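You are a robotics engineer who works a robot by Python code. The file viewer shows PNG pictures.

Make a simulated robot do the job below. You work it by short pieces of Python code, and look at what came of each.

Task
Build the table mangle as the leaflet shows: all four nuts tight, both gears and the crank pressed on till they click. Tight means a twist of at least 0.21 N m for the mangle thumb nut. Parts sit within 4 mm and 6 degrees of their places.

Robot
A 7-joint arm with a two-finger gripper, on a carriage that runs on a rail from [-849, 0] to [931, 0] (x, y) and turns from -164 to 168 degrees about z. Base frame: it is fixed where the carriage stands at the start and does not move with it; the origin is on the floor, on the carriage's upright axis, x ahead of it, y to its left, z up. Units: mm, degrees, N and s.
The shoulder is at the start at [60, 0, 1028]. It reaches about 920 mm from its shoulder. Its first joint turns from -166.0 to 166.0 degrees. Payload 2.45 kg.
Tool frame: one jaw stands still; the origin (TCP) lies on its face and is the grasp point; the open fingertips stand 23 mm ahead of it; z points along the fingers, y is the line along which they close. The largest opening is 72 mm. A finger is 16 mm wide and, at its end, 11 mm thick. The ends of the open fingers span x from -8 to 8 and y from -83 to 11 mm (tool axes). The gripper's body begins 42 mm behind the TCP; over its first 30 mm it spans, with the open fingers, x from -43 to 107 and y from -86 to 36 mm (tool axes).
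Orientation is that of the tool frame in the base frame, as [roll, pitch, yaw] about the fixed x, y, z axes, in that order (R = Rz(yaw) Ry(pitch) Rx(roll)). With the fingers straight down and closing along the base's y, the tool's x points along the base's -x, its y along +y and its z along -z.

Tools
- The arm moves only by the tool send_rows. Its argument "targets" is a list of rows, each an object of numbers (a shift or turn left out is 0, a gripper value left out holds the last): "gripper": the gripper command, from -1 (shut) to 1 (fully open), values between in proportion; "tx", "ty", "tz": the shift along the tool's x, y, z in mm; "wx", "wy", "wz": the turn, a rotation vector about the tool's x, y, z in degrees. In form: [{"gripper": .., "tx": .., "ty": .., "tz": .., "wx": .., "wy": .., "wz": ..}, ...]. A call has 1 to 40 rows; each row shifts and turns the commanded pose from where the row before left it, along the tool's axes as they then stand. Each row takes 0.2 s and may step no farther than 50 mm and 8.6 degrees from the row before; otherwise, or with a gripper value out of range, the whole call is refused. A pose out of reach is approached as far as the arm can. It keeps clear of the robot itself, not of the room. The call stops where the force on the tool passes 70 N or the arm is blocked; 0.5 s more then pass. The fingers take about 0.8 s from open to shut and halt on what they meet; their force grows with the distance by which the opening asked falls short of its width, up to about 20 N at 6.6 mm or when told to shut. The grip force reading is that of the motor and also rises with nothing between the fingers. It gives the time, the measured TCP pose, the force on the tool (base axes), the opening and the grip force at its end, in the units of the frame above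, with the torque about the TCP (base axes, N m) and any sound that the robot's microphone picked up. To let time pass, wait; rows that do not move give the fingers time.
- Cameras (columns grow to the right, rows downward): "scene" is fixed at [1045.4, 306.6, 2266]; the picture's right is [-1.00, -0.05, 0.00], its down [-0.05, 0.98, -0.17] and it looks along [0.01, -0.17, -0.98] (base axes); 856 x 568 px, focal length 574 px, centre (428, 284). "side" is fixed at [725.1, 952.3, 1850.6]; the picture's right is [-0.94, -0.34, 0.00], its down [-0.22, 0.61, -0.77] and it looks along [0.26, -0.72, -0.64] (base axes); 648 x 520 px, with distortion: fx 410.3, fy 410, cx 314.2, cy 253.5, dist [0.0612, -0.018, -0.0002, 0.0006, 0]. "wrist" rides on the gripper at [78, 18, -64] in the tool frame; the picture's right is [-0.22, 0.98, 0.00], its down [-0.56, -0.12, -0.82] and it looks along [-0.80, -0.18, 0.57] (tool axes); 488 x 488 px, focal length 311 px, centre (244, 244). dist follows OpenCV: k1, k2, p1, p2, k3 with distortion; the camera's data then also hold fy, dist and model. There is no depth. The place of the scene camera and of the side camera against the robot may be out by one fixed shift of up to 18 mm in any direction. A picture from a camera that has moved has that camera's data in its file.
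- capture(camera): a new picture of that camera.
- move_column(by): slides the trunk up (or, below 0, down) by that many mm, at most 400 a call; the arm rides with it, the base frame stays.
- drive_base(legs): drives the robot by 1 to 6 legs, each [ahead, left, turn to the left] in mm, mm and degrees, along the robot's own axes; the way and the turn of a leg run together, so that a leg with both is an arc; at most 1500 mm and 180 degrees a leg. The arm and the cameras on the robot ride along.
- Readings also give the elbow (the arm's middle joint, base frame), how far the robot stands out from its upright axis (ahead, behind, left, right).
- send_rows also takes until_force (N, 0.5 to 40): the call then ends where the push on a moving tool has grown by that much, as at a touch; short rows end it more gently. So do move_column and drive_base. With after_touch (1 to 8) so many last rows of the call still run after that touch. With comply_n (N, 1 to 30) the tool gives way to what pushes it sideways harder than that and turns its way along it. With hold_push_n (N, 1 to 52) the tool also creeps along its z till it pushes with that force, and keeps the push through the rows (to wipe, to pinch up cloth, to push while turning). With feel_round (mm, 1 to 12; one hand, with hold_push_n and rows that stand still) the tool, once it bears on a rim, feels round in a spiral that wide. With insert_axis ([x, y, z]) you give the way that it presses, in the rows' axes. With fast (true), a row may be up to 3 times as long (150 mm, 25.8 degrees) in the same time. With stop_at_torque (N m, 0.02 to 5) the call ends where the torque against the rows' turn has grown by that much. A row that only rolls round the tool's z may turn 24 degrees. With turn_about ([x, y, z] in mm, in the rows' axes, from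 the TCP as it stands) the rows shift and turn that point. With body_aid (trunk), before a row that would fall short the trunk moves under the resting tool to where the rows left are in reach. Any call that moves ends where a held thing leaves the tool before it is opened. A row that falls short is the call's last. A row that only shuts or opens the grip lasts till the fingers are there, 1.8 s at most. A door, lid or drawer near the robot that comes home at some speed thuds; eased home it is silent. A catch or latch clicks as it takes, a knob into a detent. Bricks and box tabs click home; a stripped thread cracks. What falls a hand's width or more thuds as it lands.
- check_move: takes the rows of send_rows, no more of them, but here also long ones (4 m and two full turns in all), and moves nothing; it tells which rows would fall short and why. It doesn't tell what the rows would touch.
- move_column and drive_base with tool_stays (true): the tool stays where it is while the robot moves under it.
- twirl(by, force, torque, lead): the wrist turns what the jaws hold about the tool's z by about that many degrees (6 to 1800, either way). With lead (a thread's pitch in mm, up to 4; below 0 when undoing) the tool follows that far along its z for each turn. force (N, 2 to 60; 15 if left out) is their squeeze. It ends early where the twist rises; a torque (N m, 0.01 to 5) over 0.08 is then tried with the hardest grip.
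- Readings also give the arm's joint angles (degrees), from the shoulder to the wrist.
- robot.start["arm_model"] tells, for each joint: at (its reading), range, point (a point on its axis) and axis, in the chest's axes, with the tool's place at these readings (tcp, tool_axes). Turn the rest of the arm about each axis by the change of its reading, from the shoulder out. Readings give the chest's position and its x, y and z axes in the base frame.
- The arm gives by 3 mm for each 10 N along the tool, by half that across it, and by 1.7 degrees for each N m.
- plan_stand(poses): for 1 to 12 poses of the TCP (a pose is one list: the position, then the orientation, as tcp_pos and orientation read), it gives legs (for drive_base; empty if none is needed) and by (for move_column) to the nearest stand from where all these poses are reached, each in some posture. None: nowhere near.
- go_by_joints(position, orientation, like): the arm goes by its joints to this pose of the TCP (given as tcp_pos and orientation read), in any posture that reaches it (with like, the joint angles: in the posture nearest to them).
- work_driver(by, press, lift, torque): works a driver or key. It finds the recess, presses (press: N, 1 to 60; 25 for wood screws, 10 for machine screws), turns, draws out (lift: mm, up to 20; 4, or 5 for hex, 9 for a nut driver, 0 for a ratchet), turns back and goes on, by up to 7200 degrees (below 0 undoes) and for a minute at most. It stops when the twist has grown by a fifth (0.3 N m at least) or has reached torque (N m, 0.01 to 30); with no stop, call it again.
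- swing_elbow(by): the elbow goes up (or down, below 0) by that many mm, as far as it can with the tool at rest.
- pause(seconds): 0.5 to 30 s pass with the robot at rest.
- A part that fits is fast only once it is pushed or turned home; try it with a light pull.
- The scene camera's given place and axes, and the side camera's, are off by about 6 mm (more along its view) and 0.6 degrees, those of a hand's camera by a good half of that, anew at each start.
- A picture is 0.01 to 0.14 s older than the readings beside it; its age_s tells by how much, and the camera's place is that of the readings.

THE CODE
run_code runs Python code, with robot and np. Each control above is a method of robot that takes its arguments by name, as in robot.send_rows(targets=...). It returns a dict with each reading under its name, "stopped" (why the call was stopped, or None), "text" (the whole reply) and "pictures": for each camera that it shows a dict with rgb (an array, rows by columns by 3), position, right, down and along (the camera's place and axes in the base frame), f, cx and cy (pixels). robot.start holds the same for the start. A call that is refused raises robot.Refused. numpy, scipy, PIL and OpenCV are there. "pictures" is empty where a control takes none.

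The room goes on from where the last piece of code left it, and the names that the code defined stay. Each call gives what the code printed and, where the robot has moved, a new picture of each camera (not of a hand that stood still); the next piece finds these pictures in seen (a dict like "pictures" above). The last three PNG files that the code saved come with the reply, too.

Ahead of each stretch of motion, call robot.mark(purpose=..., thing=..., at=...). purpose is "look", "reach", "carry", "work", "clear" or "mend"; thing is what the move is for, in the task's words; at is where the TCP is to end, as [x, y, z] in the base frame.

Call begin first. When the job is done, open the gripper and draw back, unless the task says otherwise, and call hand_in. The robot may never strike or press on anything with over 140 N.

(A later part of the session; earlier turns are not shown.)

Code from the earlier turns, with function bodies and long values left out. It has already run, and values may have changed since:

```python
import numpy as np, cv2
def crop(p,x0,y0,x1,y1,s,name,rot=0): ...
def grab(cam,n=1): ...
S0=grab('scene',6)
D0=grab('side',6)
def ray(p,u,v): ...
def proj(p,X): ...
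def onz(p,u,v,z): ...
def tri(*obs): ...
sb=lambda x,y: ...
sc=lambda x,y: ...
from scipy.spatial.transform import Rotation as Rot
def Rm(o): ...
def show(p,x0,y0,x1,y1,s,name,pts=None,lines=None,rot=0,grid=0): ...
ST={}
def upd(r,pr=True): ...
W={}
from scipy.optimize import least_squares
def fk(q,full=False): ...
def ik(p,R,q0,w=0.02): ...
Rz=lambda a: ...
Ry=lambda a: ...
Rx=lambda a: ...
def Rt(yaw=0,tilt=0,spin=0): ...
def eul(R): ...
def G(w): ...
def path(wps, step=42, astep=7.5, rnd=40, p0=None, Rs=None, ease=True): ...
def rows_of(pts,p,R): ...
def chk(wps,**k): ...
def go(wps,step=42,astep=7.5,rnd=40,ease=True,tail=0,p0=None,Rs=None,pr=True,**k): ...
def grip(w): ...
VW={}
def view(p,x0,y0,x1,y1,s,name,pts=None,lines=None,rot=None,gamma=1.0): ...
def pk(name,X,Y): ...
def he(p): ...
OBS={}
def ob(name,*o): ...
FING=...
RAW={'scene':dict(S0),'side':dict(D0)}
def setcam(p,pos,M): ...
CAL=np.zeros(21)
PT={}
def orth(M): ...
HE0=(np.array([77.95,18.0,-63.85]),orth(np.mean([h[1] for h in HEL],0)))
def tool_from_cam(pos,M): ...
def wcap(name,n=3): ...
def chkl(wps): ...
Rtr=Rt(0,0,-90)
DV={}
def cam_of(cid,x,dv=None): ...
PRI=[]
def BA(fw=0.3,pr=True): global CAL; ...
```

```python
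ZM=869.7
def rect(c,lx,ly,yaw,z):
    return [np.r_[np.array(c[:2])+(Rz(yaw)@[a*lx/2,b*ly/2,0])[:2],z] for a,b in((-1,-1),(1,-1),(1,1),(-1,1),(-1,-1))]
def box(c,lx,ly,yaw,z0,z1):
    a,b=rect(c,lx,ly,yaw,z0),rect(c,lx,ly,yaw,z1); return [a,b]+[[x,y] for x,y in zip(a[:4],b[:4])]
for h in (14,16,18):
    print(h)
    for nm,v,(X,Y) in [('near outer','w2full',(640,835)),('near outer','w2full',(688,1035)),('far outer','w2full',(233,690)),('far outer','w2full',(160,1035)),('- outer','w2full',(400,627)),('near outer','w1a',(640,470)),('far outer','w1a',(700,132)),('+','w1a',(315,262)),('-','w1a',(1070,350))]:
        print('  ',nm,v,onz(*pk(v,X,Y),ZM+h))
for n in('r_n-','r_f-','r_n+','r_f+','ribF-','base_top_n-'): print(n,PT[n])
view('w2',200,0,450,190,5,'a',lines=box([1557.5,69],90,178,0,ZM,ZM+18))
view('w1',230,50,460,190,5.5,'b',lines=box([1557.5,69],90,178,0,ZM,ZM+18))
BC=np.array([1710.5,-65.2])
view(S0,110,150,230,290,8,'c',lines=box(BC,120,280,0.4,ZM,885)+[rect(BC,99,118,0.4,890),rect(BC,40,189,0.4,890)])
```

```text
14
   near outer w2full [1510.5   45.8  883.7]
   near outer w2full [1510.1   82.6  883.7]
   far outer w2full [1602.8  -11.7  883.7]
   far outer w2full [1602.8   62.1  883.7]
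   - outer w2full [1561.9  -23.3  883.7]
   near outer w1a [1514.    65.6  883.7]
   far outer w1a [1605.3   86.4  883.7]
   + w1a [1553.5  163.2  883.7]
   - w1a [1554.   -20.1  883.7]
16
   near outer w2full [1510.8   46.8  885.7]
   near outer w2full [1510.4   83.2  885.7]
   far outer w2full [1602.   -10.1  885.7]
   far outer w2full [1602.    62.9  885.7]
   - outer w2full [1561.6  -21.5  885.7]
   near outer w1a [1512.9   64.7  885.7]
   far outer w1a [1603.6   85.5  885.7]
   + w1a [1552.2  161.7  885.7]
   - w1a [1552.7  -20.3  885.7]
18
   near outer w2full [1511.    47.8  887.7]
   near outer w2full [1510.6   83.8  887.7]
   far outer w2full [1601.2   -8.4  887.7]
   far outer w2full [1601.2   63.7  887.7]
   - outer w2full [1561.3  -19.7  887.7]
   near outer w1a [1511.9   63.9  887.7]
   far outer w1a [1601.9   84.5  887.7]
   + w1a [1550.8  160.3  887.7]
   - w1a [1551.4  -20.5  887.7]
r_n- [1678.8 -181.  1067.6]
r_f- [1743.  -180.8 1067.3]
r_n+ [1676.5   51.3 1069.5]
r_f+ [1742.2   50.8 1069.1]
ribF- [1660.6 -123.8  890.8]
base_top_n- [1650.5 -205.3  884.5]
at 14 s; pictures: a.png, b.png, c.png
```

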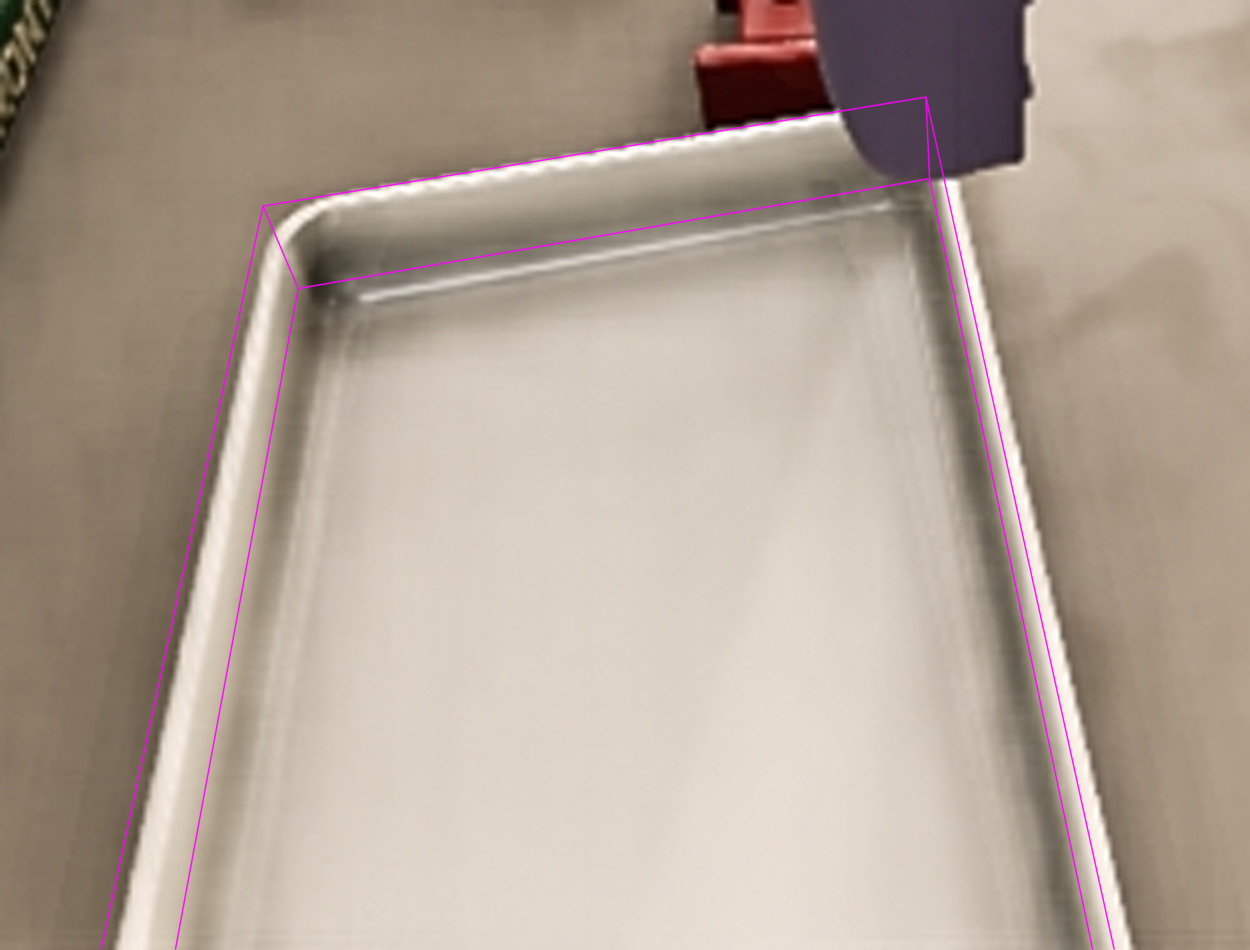

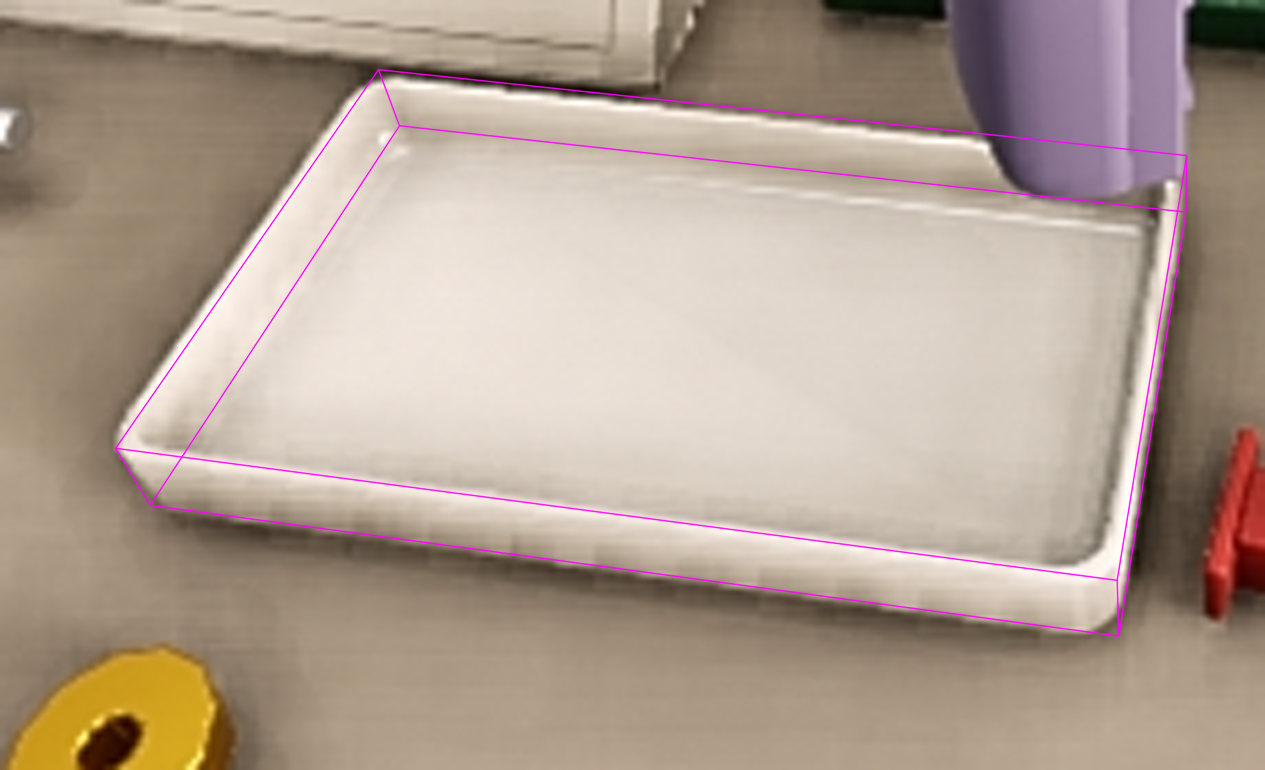

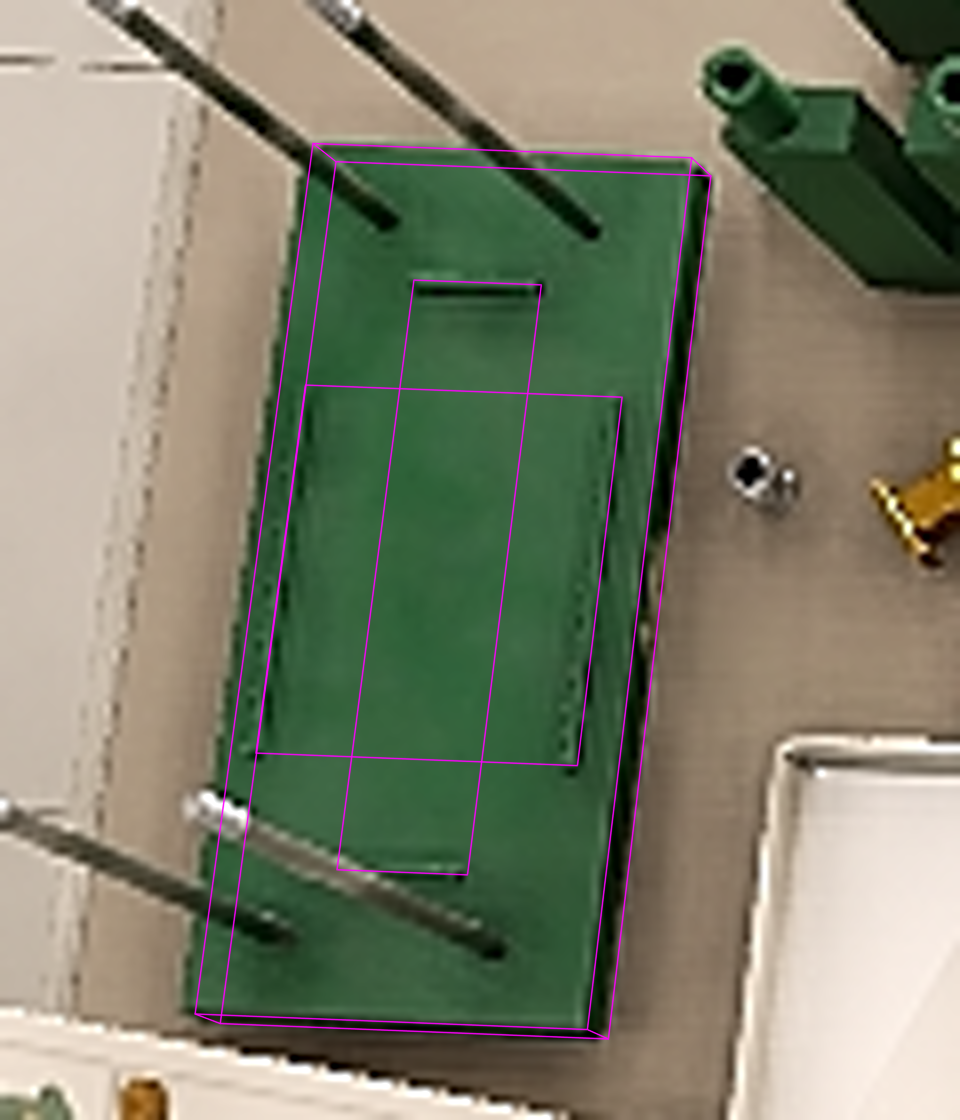

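```python
robot.mark(purpose='reach',thing='drip tray',at=[1515,58,900.5])
go([([1516.5,58,925],Rtr,16),([1515.5,58,900.5],Rtr,16)],step=30,tail=1)
grip(0)
p=wcap('w3'); view('w3',100,60,488,360,3.3,'a')
```

```text
t 15.1 p [1515.9, 59.0, 911.8] o [179.3, -0.1, 90.0] F [-0.6, -0.5, 28.2] T [-0.04, -0.02, 0.05] w 16.0 gf 0.0 q [-2.3, 48.5, 6.5, 100.3, -18.6, 36.1, 95.0] stop: None ["joints allow a turn about the tool's z of: [200.0, -300.0]"]
  err [0.4, 1.0, 11.3] [0.1, -0.7, -0.0]
t 15.7 p [1515.9, 59.1, 911.8] o [179.2, -0.1, 90.1] F [-0.8, -0.9, 27.3] T [-0.01, -0.04, 0.0] w 1.3 gf 16.0 q [-2.4, 48.4, 6.5, 100.4, -18.6, 36.0, 95.1] stop: None ['mean force: [-0.89, -0.84, 27.44]', "joints allow a turn about the tool's z of: [200.0, -300.0]"]
w3 tool by cam [1515.3   59.   912.9] [179.19, -0.07, 90.05] vs reading [-0.63, -0.09, 1.11]
at 16 s; pictures: scene, wrist, side, a.png
```

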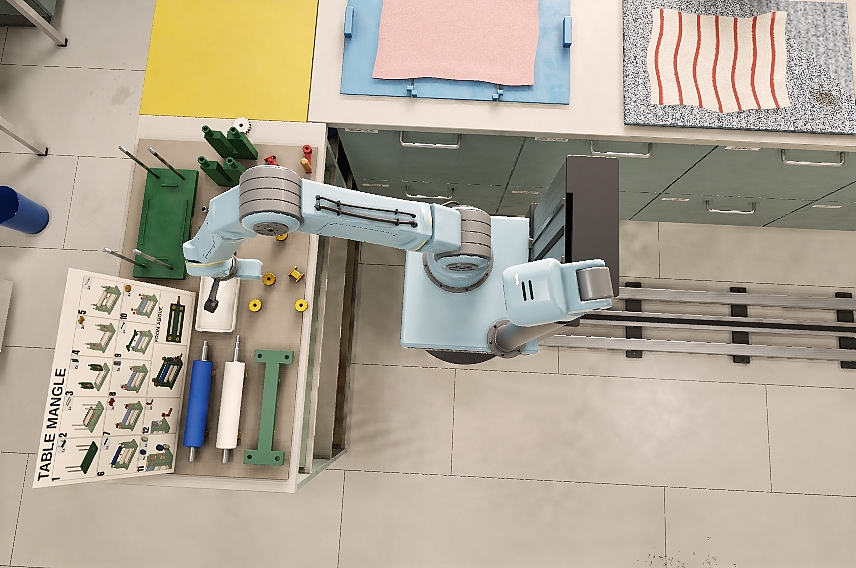

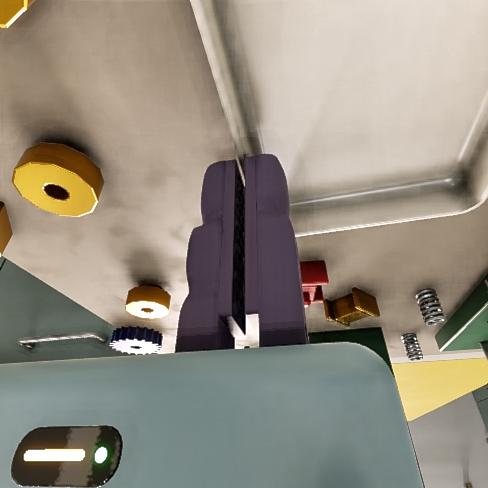

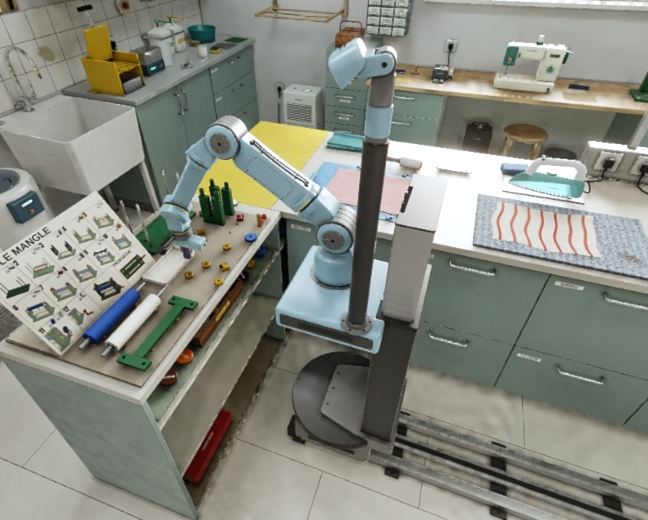

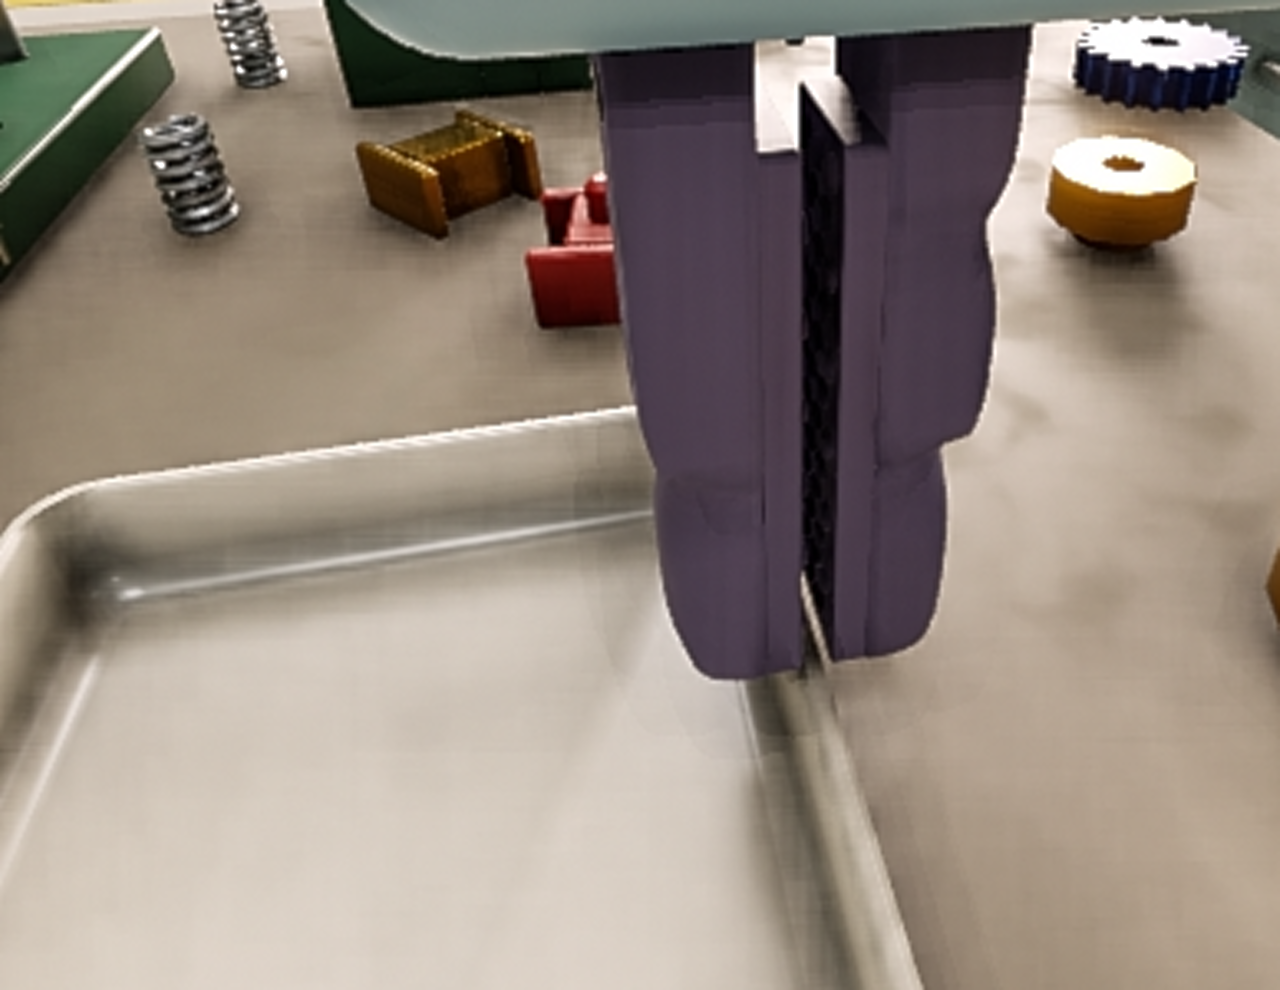

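```python
Sx=grab('scene',3);Dx=grab('side',3)
def fixed(cam,n=3):
    p=grab(cam,n); c=cam_of(cam,CAL); p.update({a:c[a] for a in('position','right','down','along')}); p['id']=cam; return p
Sx=fixed('scene');Dx=fixed('side')
L=box([1556.2,70],90,180,0.2,ZM,ZM+18)
view(Sx,170,220,290,350,8,'a',lines=L); view(Dx,125,210,225,310,9,'b',lines=L); view('w3',0,0,488,360,2.6,'c',lines=[np.linspace(a,b,20) for l in L for a,b in zip(l[:-1],l[1:])])
```

```text
at 16 s; pictures: a.png, b.png, c.png
```

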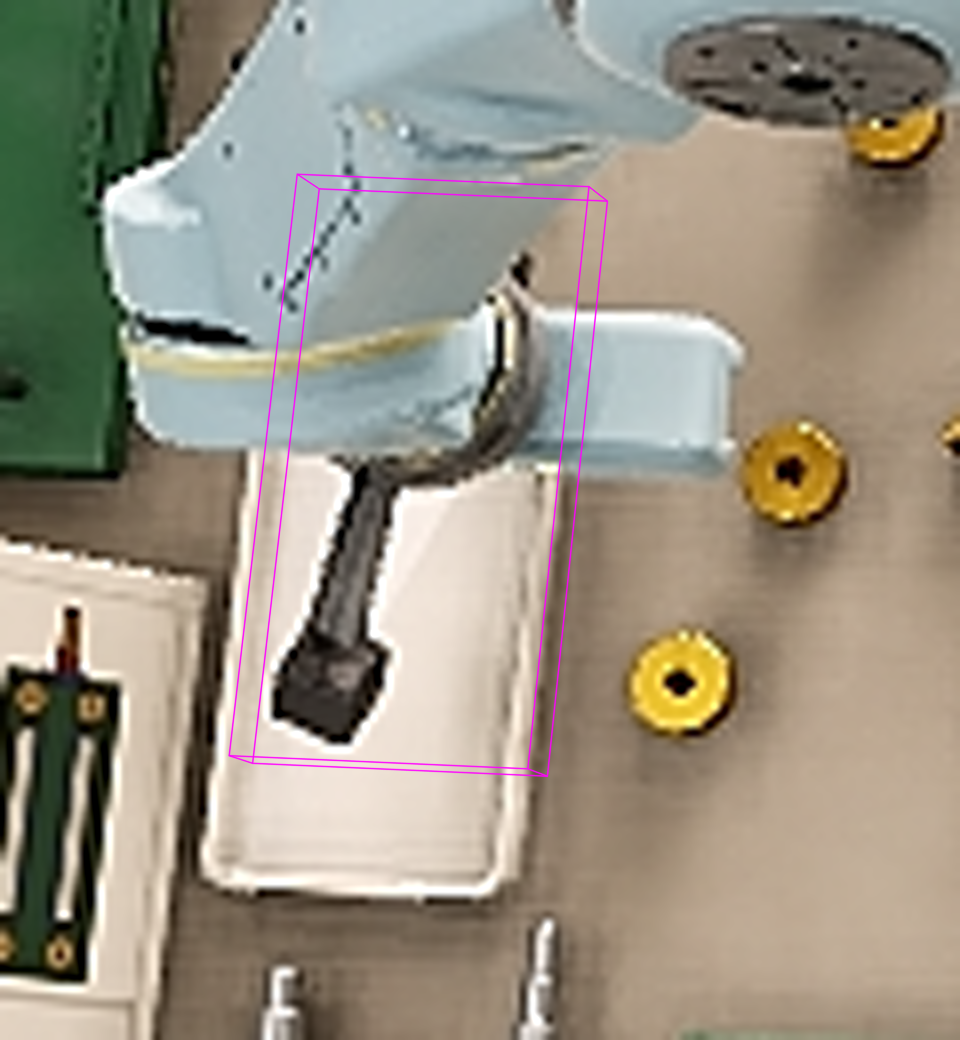

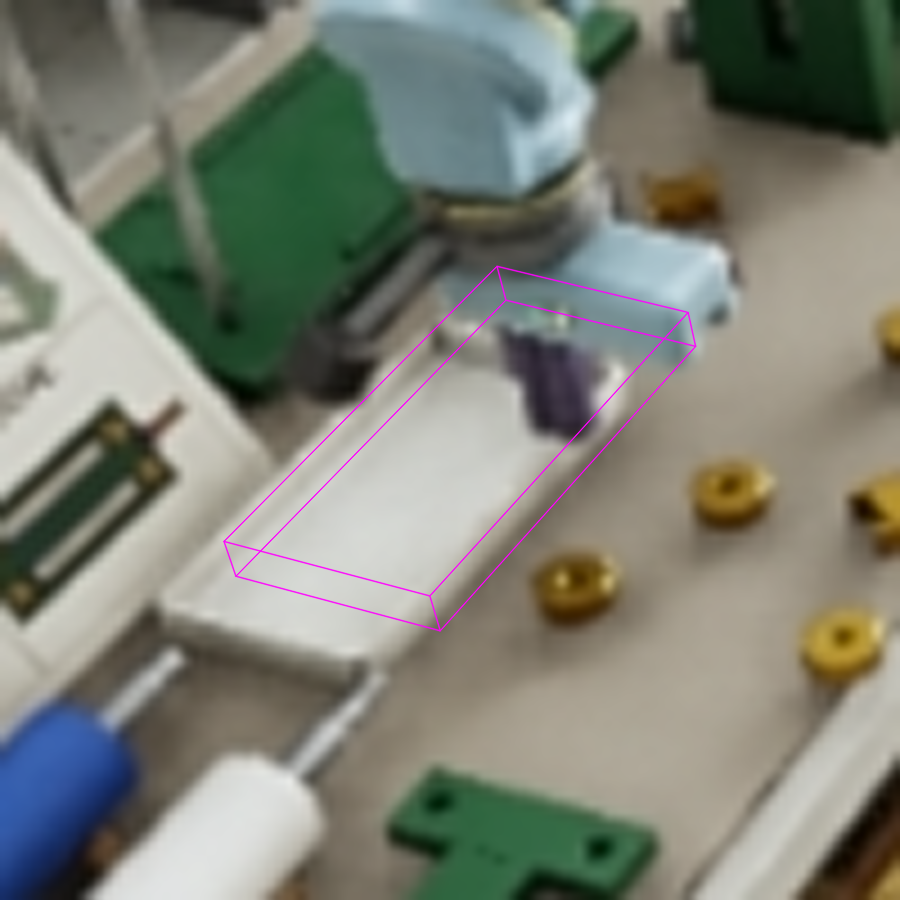

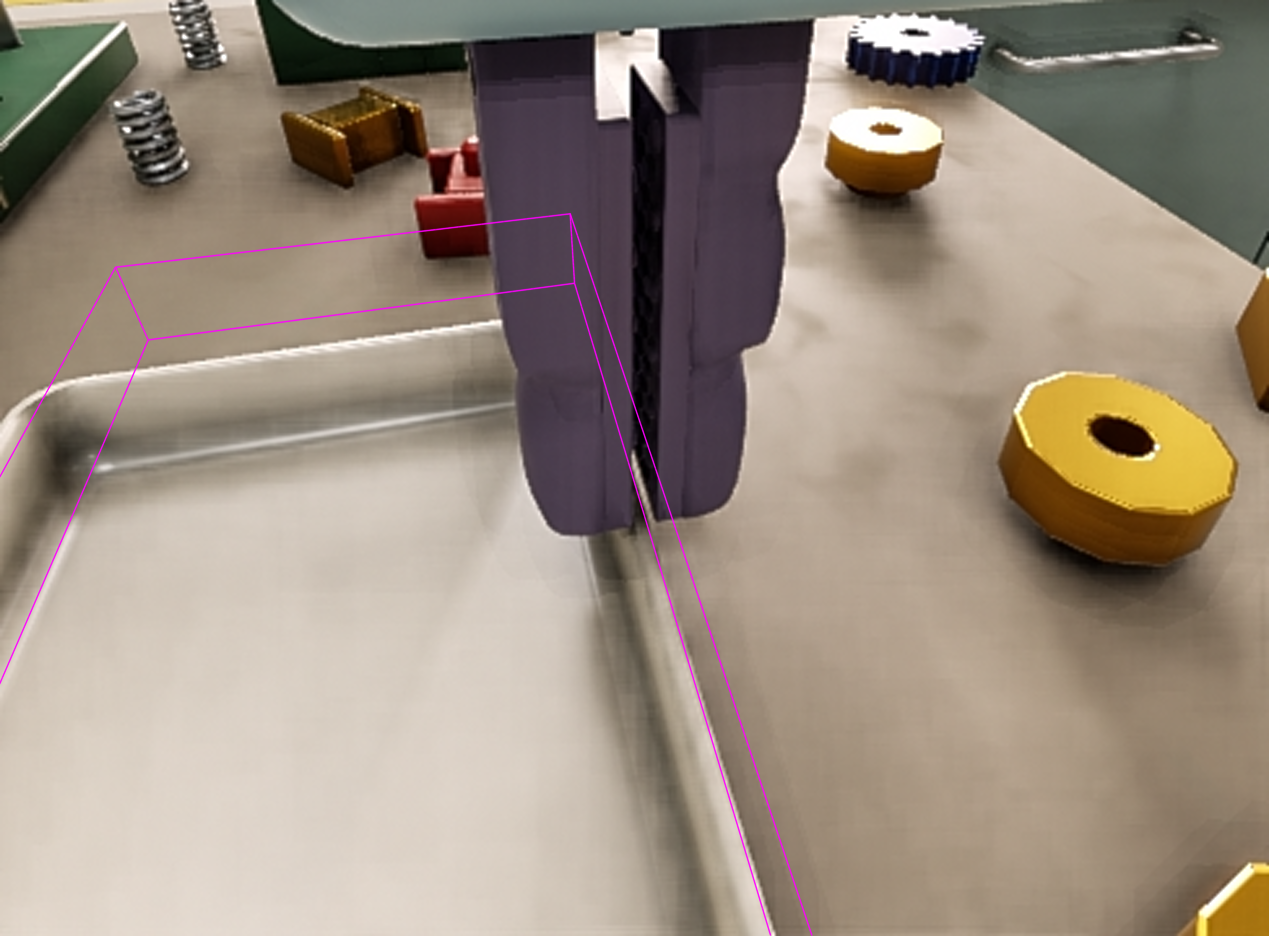

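```python
VW['w3full']=VW['c']
ob('nut2',pk('c',1122,436)); ob('nut1',pk('c',884,129)); ob('bluegear',pk('c',914,33)); ob('spring1',pk('c',138,102)); ob('base_top_n-',pk('c',125,23)); ob('cA_bot_f+',pk('c',278,83))
ob('br1_a',pk('c',287,114)); ob('br1_b',pk('c',343,140))
BA(pr=['nut2','nut1','spring1','cA_bot_f+']); print({k:np.round(v,2).tolist() for k,v in DV.items()})
for nm,(X,Y) in [('near outer',(778,930)),('near outer',(700,680)),('near inner',(752,930)),('near inner',(680,680)),('-',(300,346)),('-',(480,322)),('far',(0,432))]: print(nm,onz(*pk('w3full',X,Y),ZM+18))
print(onz(*pk('a',350,893),ZM+18),onz(*pk('a',222,700),ZM+18),onz(*pk('a',530,700),ZM+18))
view('w3',215,130,275,200,16,'a',gamma=0.7)
```

```text
nut1 [1422.9  -49.1  885.6] {}
nut2 [1441.6   64.2  885.5] {}
spring1 [1617.4 -102.3  891.4] {}
cA_bot_f+ [1594.7 -171.1  870.2] {}
cal [-3.88, -1.57, 4.58, 0.24, -0.14, 0.11] sd [0.67, 0.71, 0.89, 0.12, 0.13, 0.13] cost 40.1 109
{'w0': [0.16, 0.08, -0.05, 0.03, -0.05, 0.02], 'w2': [-0.34, -0.51, -0.33, 0.0, 0.05, -0.01], 'w1': [-0.08, -0.12, 0.85, -0.03, 0.01, -0.01], 'w3': [0.25, 0.59, -0.22, 0.02, -0.02, -0.01]}
near outer [1514.1  110.8  887.7]
near outer [1514.2   87.7  887.7]
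near inner [1516.2  110.3  887.7]
near inner [1516.3   87.2  887.7]
- [1563.5   15.6  887.7]
- [1533.3   15.8  887.7]
far [1605.1   27.   887.7]
[1559.9  199.5  887.7] [1605.1  143.5  887.7] [1512.5  139.1  887.7]
at 16 s; pictures: a.png
```

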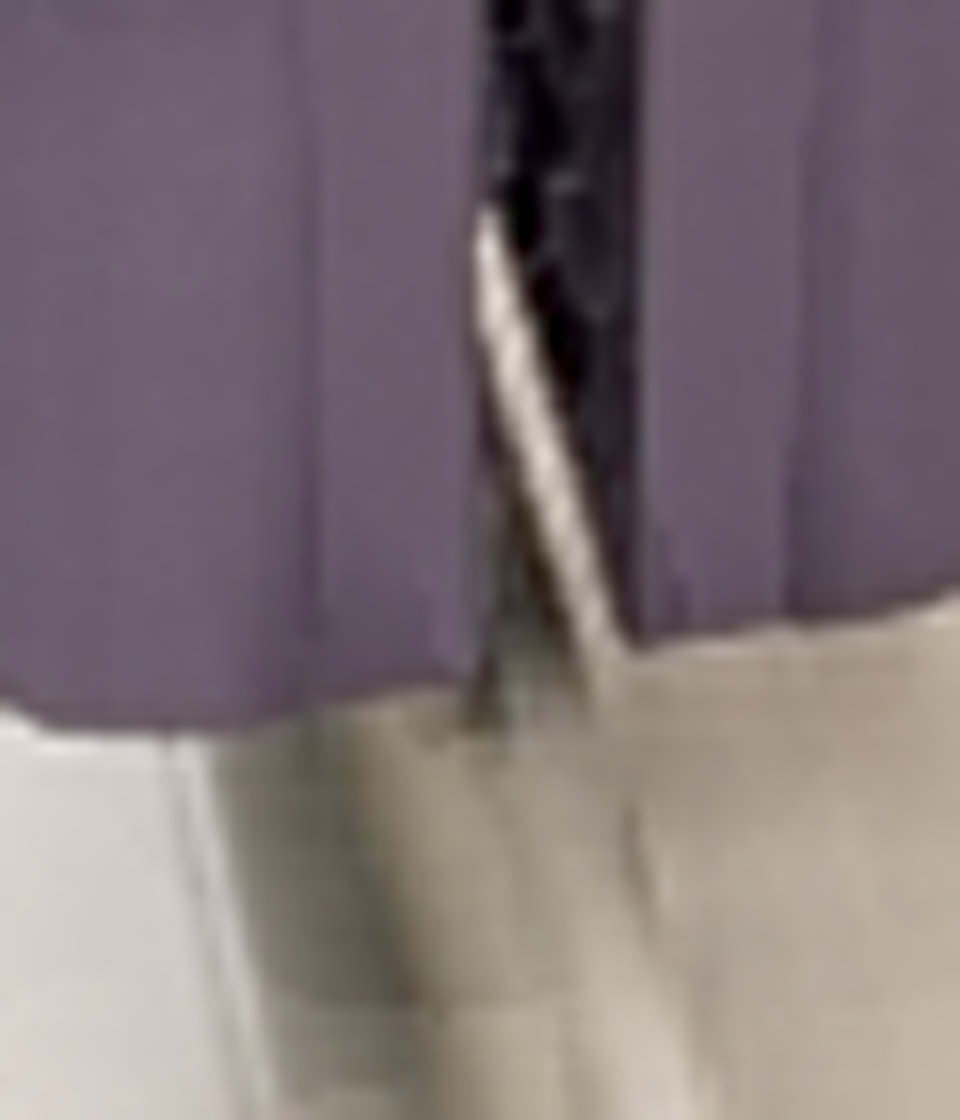

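```python
robot.mark(purpose='mend',thing='drip tray',at=[1523,94,922])
grip(24)
go([([1515.9,59,930],Rtr),([1523,94,930],Rtr)],step=20,rnd=8,tail=1)
p=wcap('w4'); view('w4',100,0,488,300,3.3,'a')
```

```text
t 17.4 p [1518.6, 59.8, 912.1] o [179.3, -0.1, 90.1] F [0.1, -0.7, -0.8] T [-0.01, 0.01, 0.01] w 24.1 gf 0.0 q [-2.4, 48.3, 6.4, 100.3, -18.5, 36.2, 94.8] stop: None ['mean force: [-0.31, -0.02, 0.29]', "joints allow a turn about the tool's z of: [200.0, -300.0]"]
t 18.9 p [1521.4, 93.4, 918.5] o [-179.4, 0.0, 90.0] F [0.1, -0.4, 0.6] T [-0.01, 0.02, 0.0] w 24.1 gf 0.0 q [-6.1, 48.7, 6.1, 97.6, -18.2, 40.2, 95.9] stop: None ["joints allow a turn about the tool's z of: [190.0, -300.0]"]
  err [-1.6, -0.6, -11.5] [-0.0, 0.6, -0.0]
w4 tool by cam [1519.6   93.2  919. ] [-179.5, 0.02, 90.05] vs reading [-1.78, -0.19, 0.53]
at 19 s; pictures: scene, wrist, side, a.png
```

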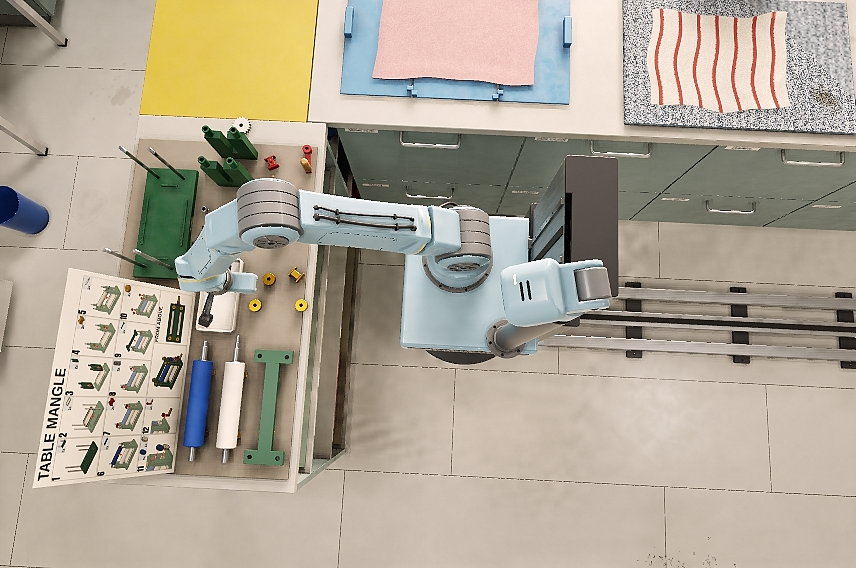

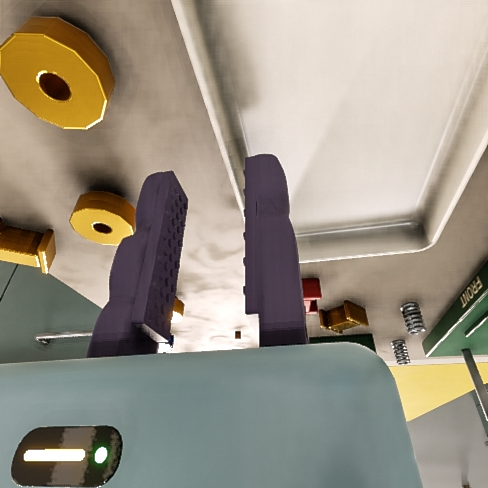

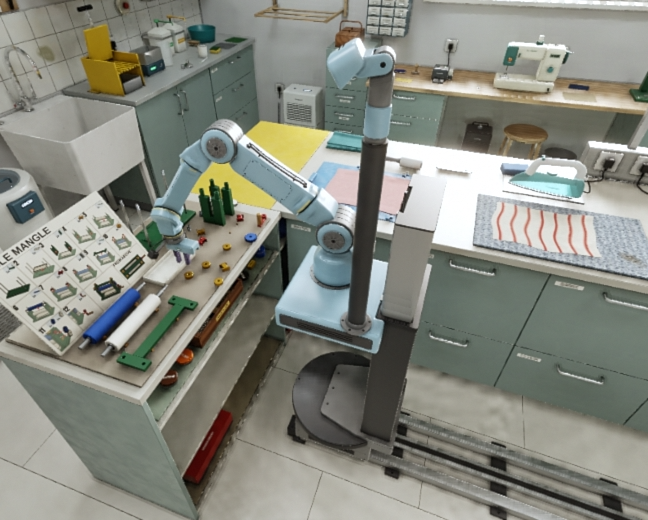

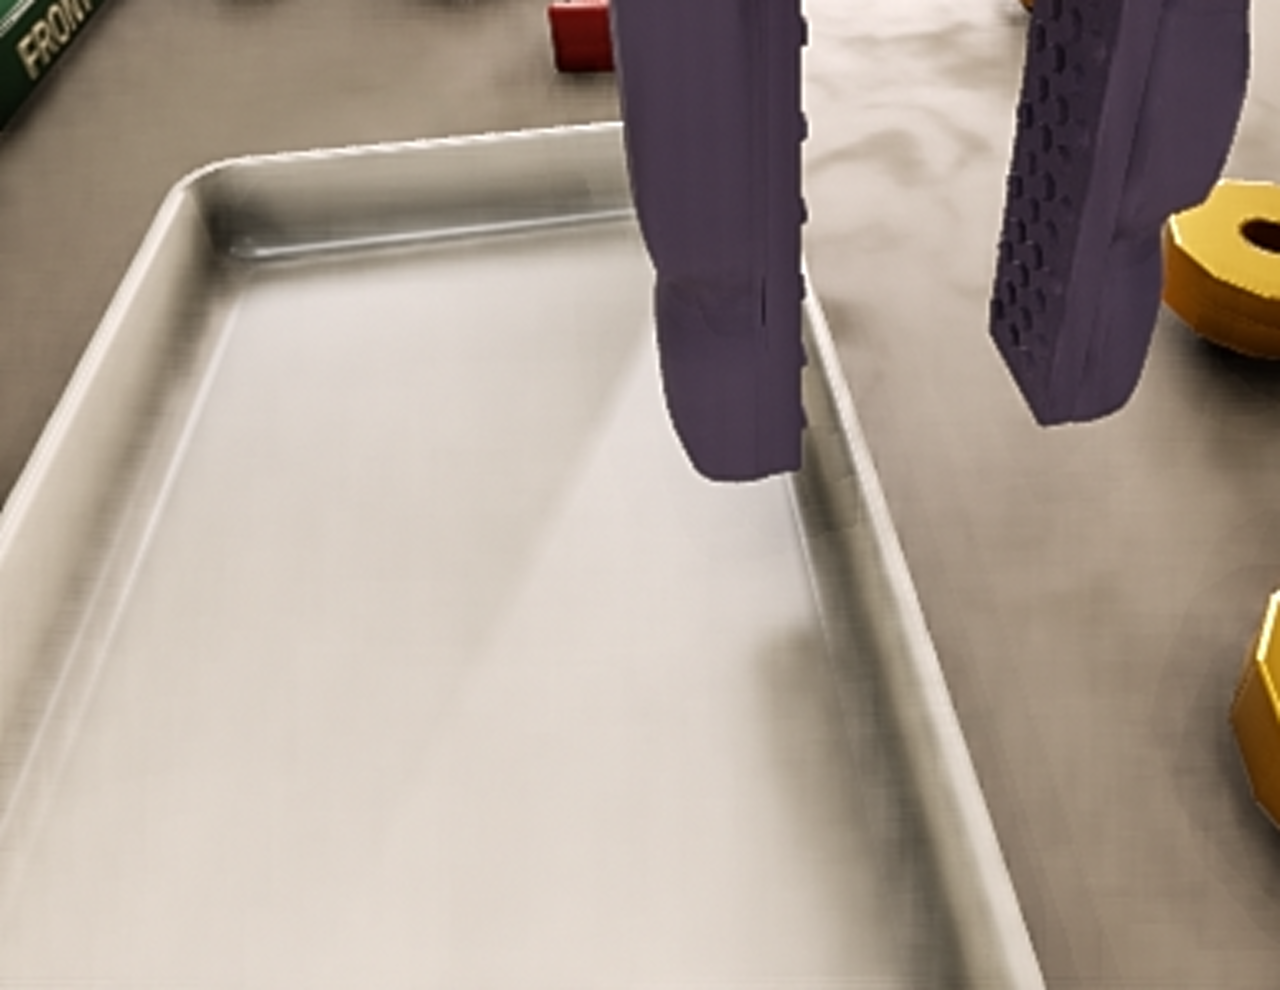

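```python
def ravg(A,B,w=.5): return Rot.from_rotvec(Rot.from_matrix(B@A.T).as_rotvec()*w).as_matrix()@A
def wcap(name,n=3):
    p=grab('wrist',n); M=np.stack([p['right'],p['down'],p['along']],1)
    tp,tR=tool_from_cam(p['position'],M); p['cp'],p['cR'],p['rp'],p['rR']=tp,tR,ST['p'].copy(),ST['R'].copy()
    p['cmd']=(CMD['p'].copy(),CMD['R'].copy())
    p['tp'],p['tR']=(tp+ST['p'])/2,ravg(tR,ST['R']); p['id']=name; p['w']=ST['r']['width']; W[name]=p
    p.update(cam_of(name,CAL)); print(name,'cam-reading',np.round(tp-ST['p'],2).tolist(),np.round(np.degrees(Rot.from_matrix(tR@ST['R'].T).as_rotvec()),2).tolist())
    return p
for k,(rp,ro) in {'w1':([1440.3,-38.8,1108.7],[-179.6,0,-160.1]),'w2':([1516.2,58.7,1000.8],[-179.7,-.1,90.1]),'w3':([1515.9,59.1,911.8],[179.2,-.1,90.1]),'w4':([1521.4,93.4,918.5],[-179.4,0,90])}.items():
    W[k]['tp']=(W[k]['tp']+np.array(rp))/2; W[k]['tR']=ravg(W[k]['tR'],Rm(ro))
CMD={'p':np.array([1520.8,93.3,918.6]),'R':W['w4']['tR'].copy()}
def go(wps,step=42,astep=7.5,rnd=40,ease=True,tail=0,pr=True,**k):
    pts,p,R=path(wps,step,astep,rnd,CMD['p'],CMD['R'],ease); rows=rows_of(pts,p,R)+[{'tx':0.0}]*tail
    for i in range(0,len(rows),40):
        r=upd(robot.send_rows(targets=rows[i:i+40],**k),pr)
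        if r['stopped']: break
    if r['stopped'] or any(a in k for a in('hold_push_n','comply_n','feel_round')): CMD['p'],CMD['R']=ST['p'].copy(),ST['R'].copy()
    else: CMD['p'],CMD['R']=pts[-1][0].copy(),pts[-1][1].copy()
    if pr: print('  err',np.round(ST['p']-pts[-1][0],2).tolist(),np.round(np.degrees(Rot.from_matrix(ST['R']@pts[-1][1].T).as_rotvec()),2).tolist())
    return r
def chk(wps,**k):
    rows=rows_of(*path(wps,p0=CMD['p'],Rs=CMD['R'],**k)); r=robot.check_move(targets=rows[:40]); print(len(rows),r['text'])
VW['w4a']=VW['a']
view('w4',0,0,488,400,2.6,'b')
ob('nut3',(W['w4'],54.5,86.3)); ob('nut2',(W['w4'],102,227.3))
BA(pr=['nut2','nut3']); print({k:np.round(v,2).tolist() for k,v in DV.items()})
for nm,(X,Y) in [('near outer',(1045,985)),('near outer',(815,300)),('near inner',(1012,985)),('-',(250,156)),('-',(600,123)),('far',(0,515)),('far',(160,205))]: print(nm,onz(*pk('w4a',X,Y),ZM+18.5))
```

```text
nut2 [1441.6   64.2  884.9] {}
nut3 [1468.5  130.3  884.5] {}
cal [-3.9, -1.45, 4.38, 0.2, -0.1, 0.14] sd [0.64, 0.68, 0.87, 0.11, 0.13, 0.13] cost 36.8 113
{'w0': [0.15, -0.03, -0.09, 0.0, -0.03, 0.0], 'w2': [-0.23, -0.11, -0.3, -0.0, 0.03, -0.01], 'w1': [-0.09, -0.02, 0.65, -0.01, 0.01, 0.01], 'w3': [0.01, 0.63, -0.23, 0.03, -0.01, -0.03], 'w4': [0.17, -0.4, 0.1, -0.01, 0.0, 0.01]}
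near outer [1513.4  143.6  888.2]
near outer [1512.7   67.1  888.2]
near inner [1515.8  143.1  888.2]
- [1592.3   15.3  888.2]
- [1537.8   16.1  888.2]
far [1603.1   82.5  888.2]
far [1602.4   26.7  888.2]
at 19 s; pictures: b.png
```

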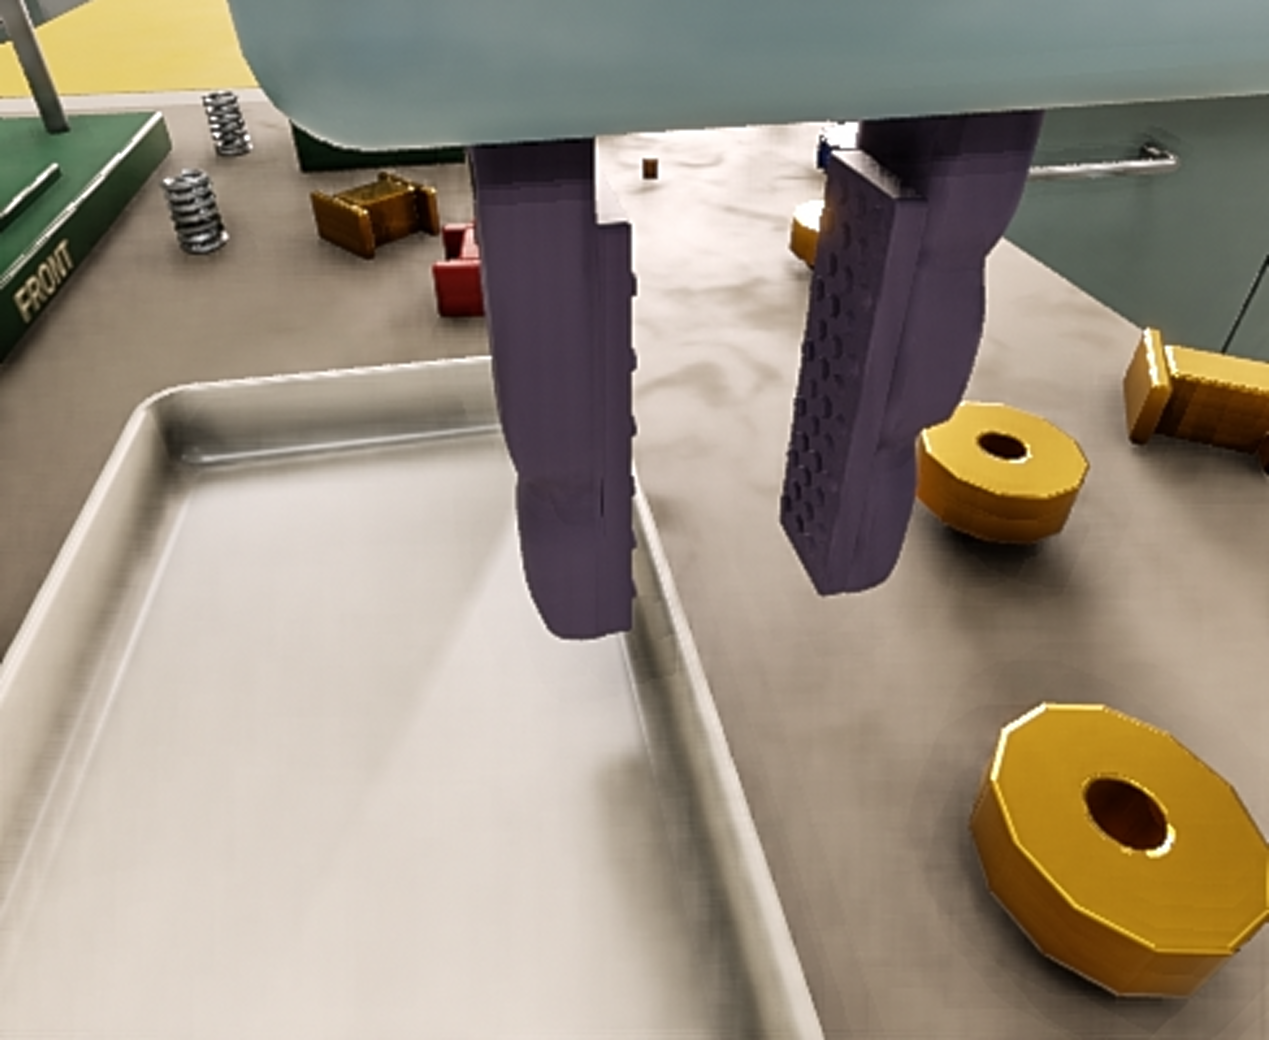

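```python
robot.mark(purpose='reach',thing='drip tray',at=[1520,94,900.5])
Rtr2=Rt(0,0,-90.5)
r=go([([1522,94,908],Rtr2,18),([1520.5,94,900.5],Rtr2,18)],step=8,until_force=4,ease=False)
if not r['stopped']:
    go([([1516.8,94,900.5],Rtr2,0)],tail=3)
p=wcap('w5'); view('w5',100,0,488,300,3.3,'a')
```

```text
t 20.0 p [1520.5, 94.0, 900.0] o [-180.0, 0.0, 89.4] F [0.4, 0.1, 0.0] T [-0.01, -0.02, -0.02] w 17.9 gf 0.2 q [-6.6, 50.4, 5.5, 97.9, -17.4, 37.2, 97.4] stop: None ["joints allow a turn about the tool's z of: [190.0, -300.0]"]
  err [0.0, 0.0, -0.5] [0.0, 0.0, -0.1]
t 20.8 p [1517.6, 93.8, 900.4] o [-179.9, 0.0, 89.4] F [-0.4, -0.5, -0.1] T [-0.07, -0.04, 0.0] w 3.0 gf 17.6 q [-6.7, 50.1, 5.4, 98.7, -17.3, 36.7, 97.6] stop: None ['mean force: [-0.19, -0.18, 0.25]', "joints allow a turn about the tool's z of: [190.0, -300.0]"]
  err [0.8, -0.2, -0.1] [0.0, 0.1, -0.1]
w5 cam-reading [-0.98, -1.98, 1.2] [-0.0, 0.04, 0.07]
at 21 s; pictures: scene, wrist, side, a.png
```

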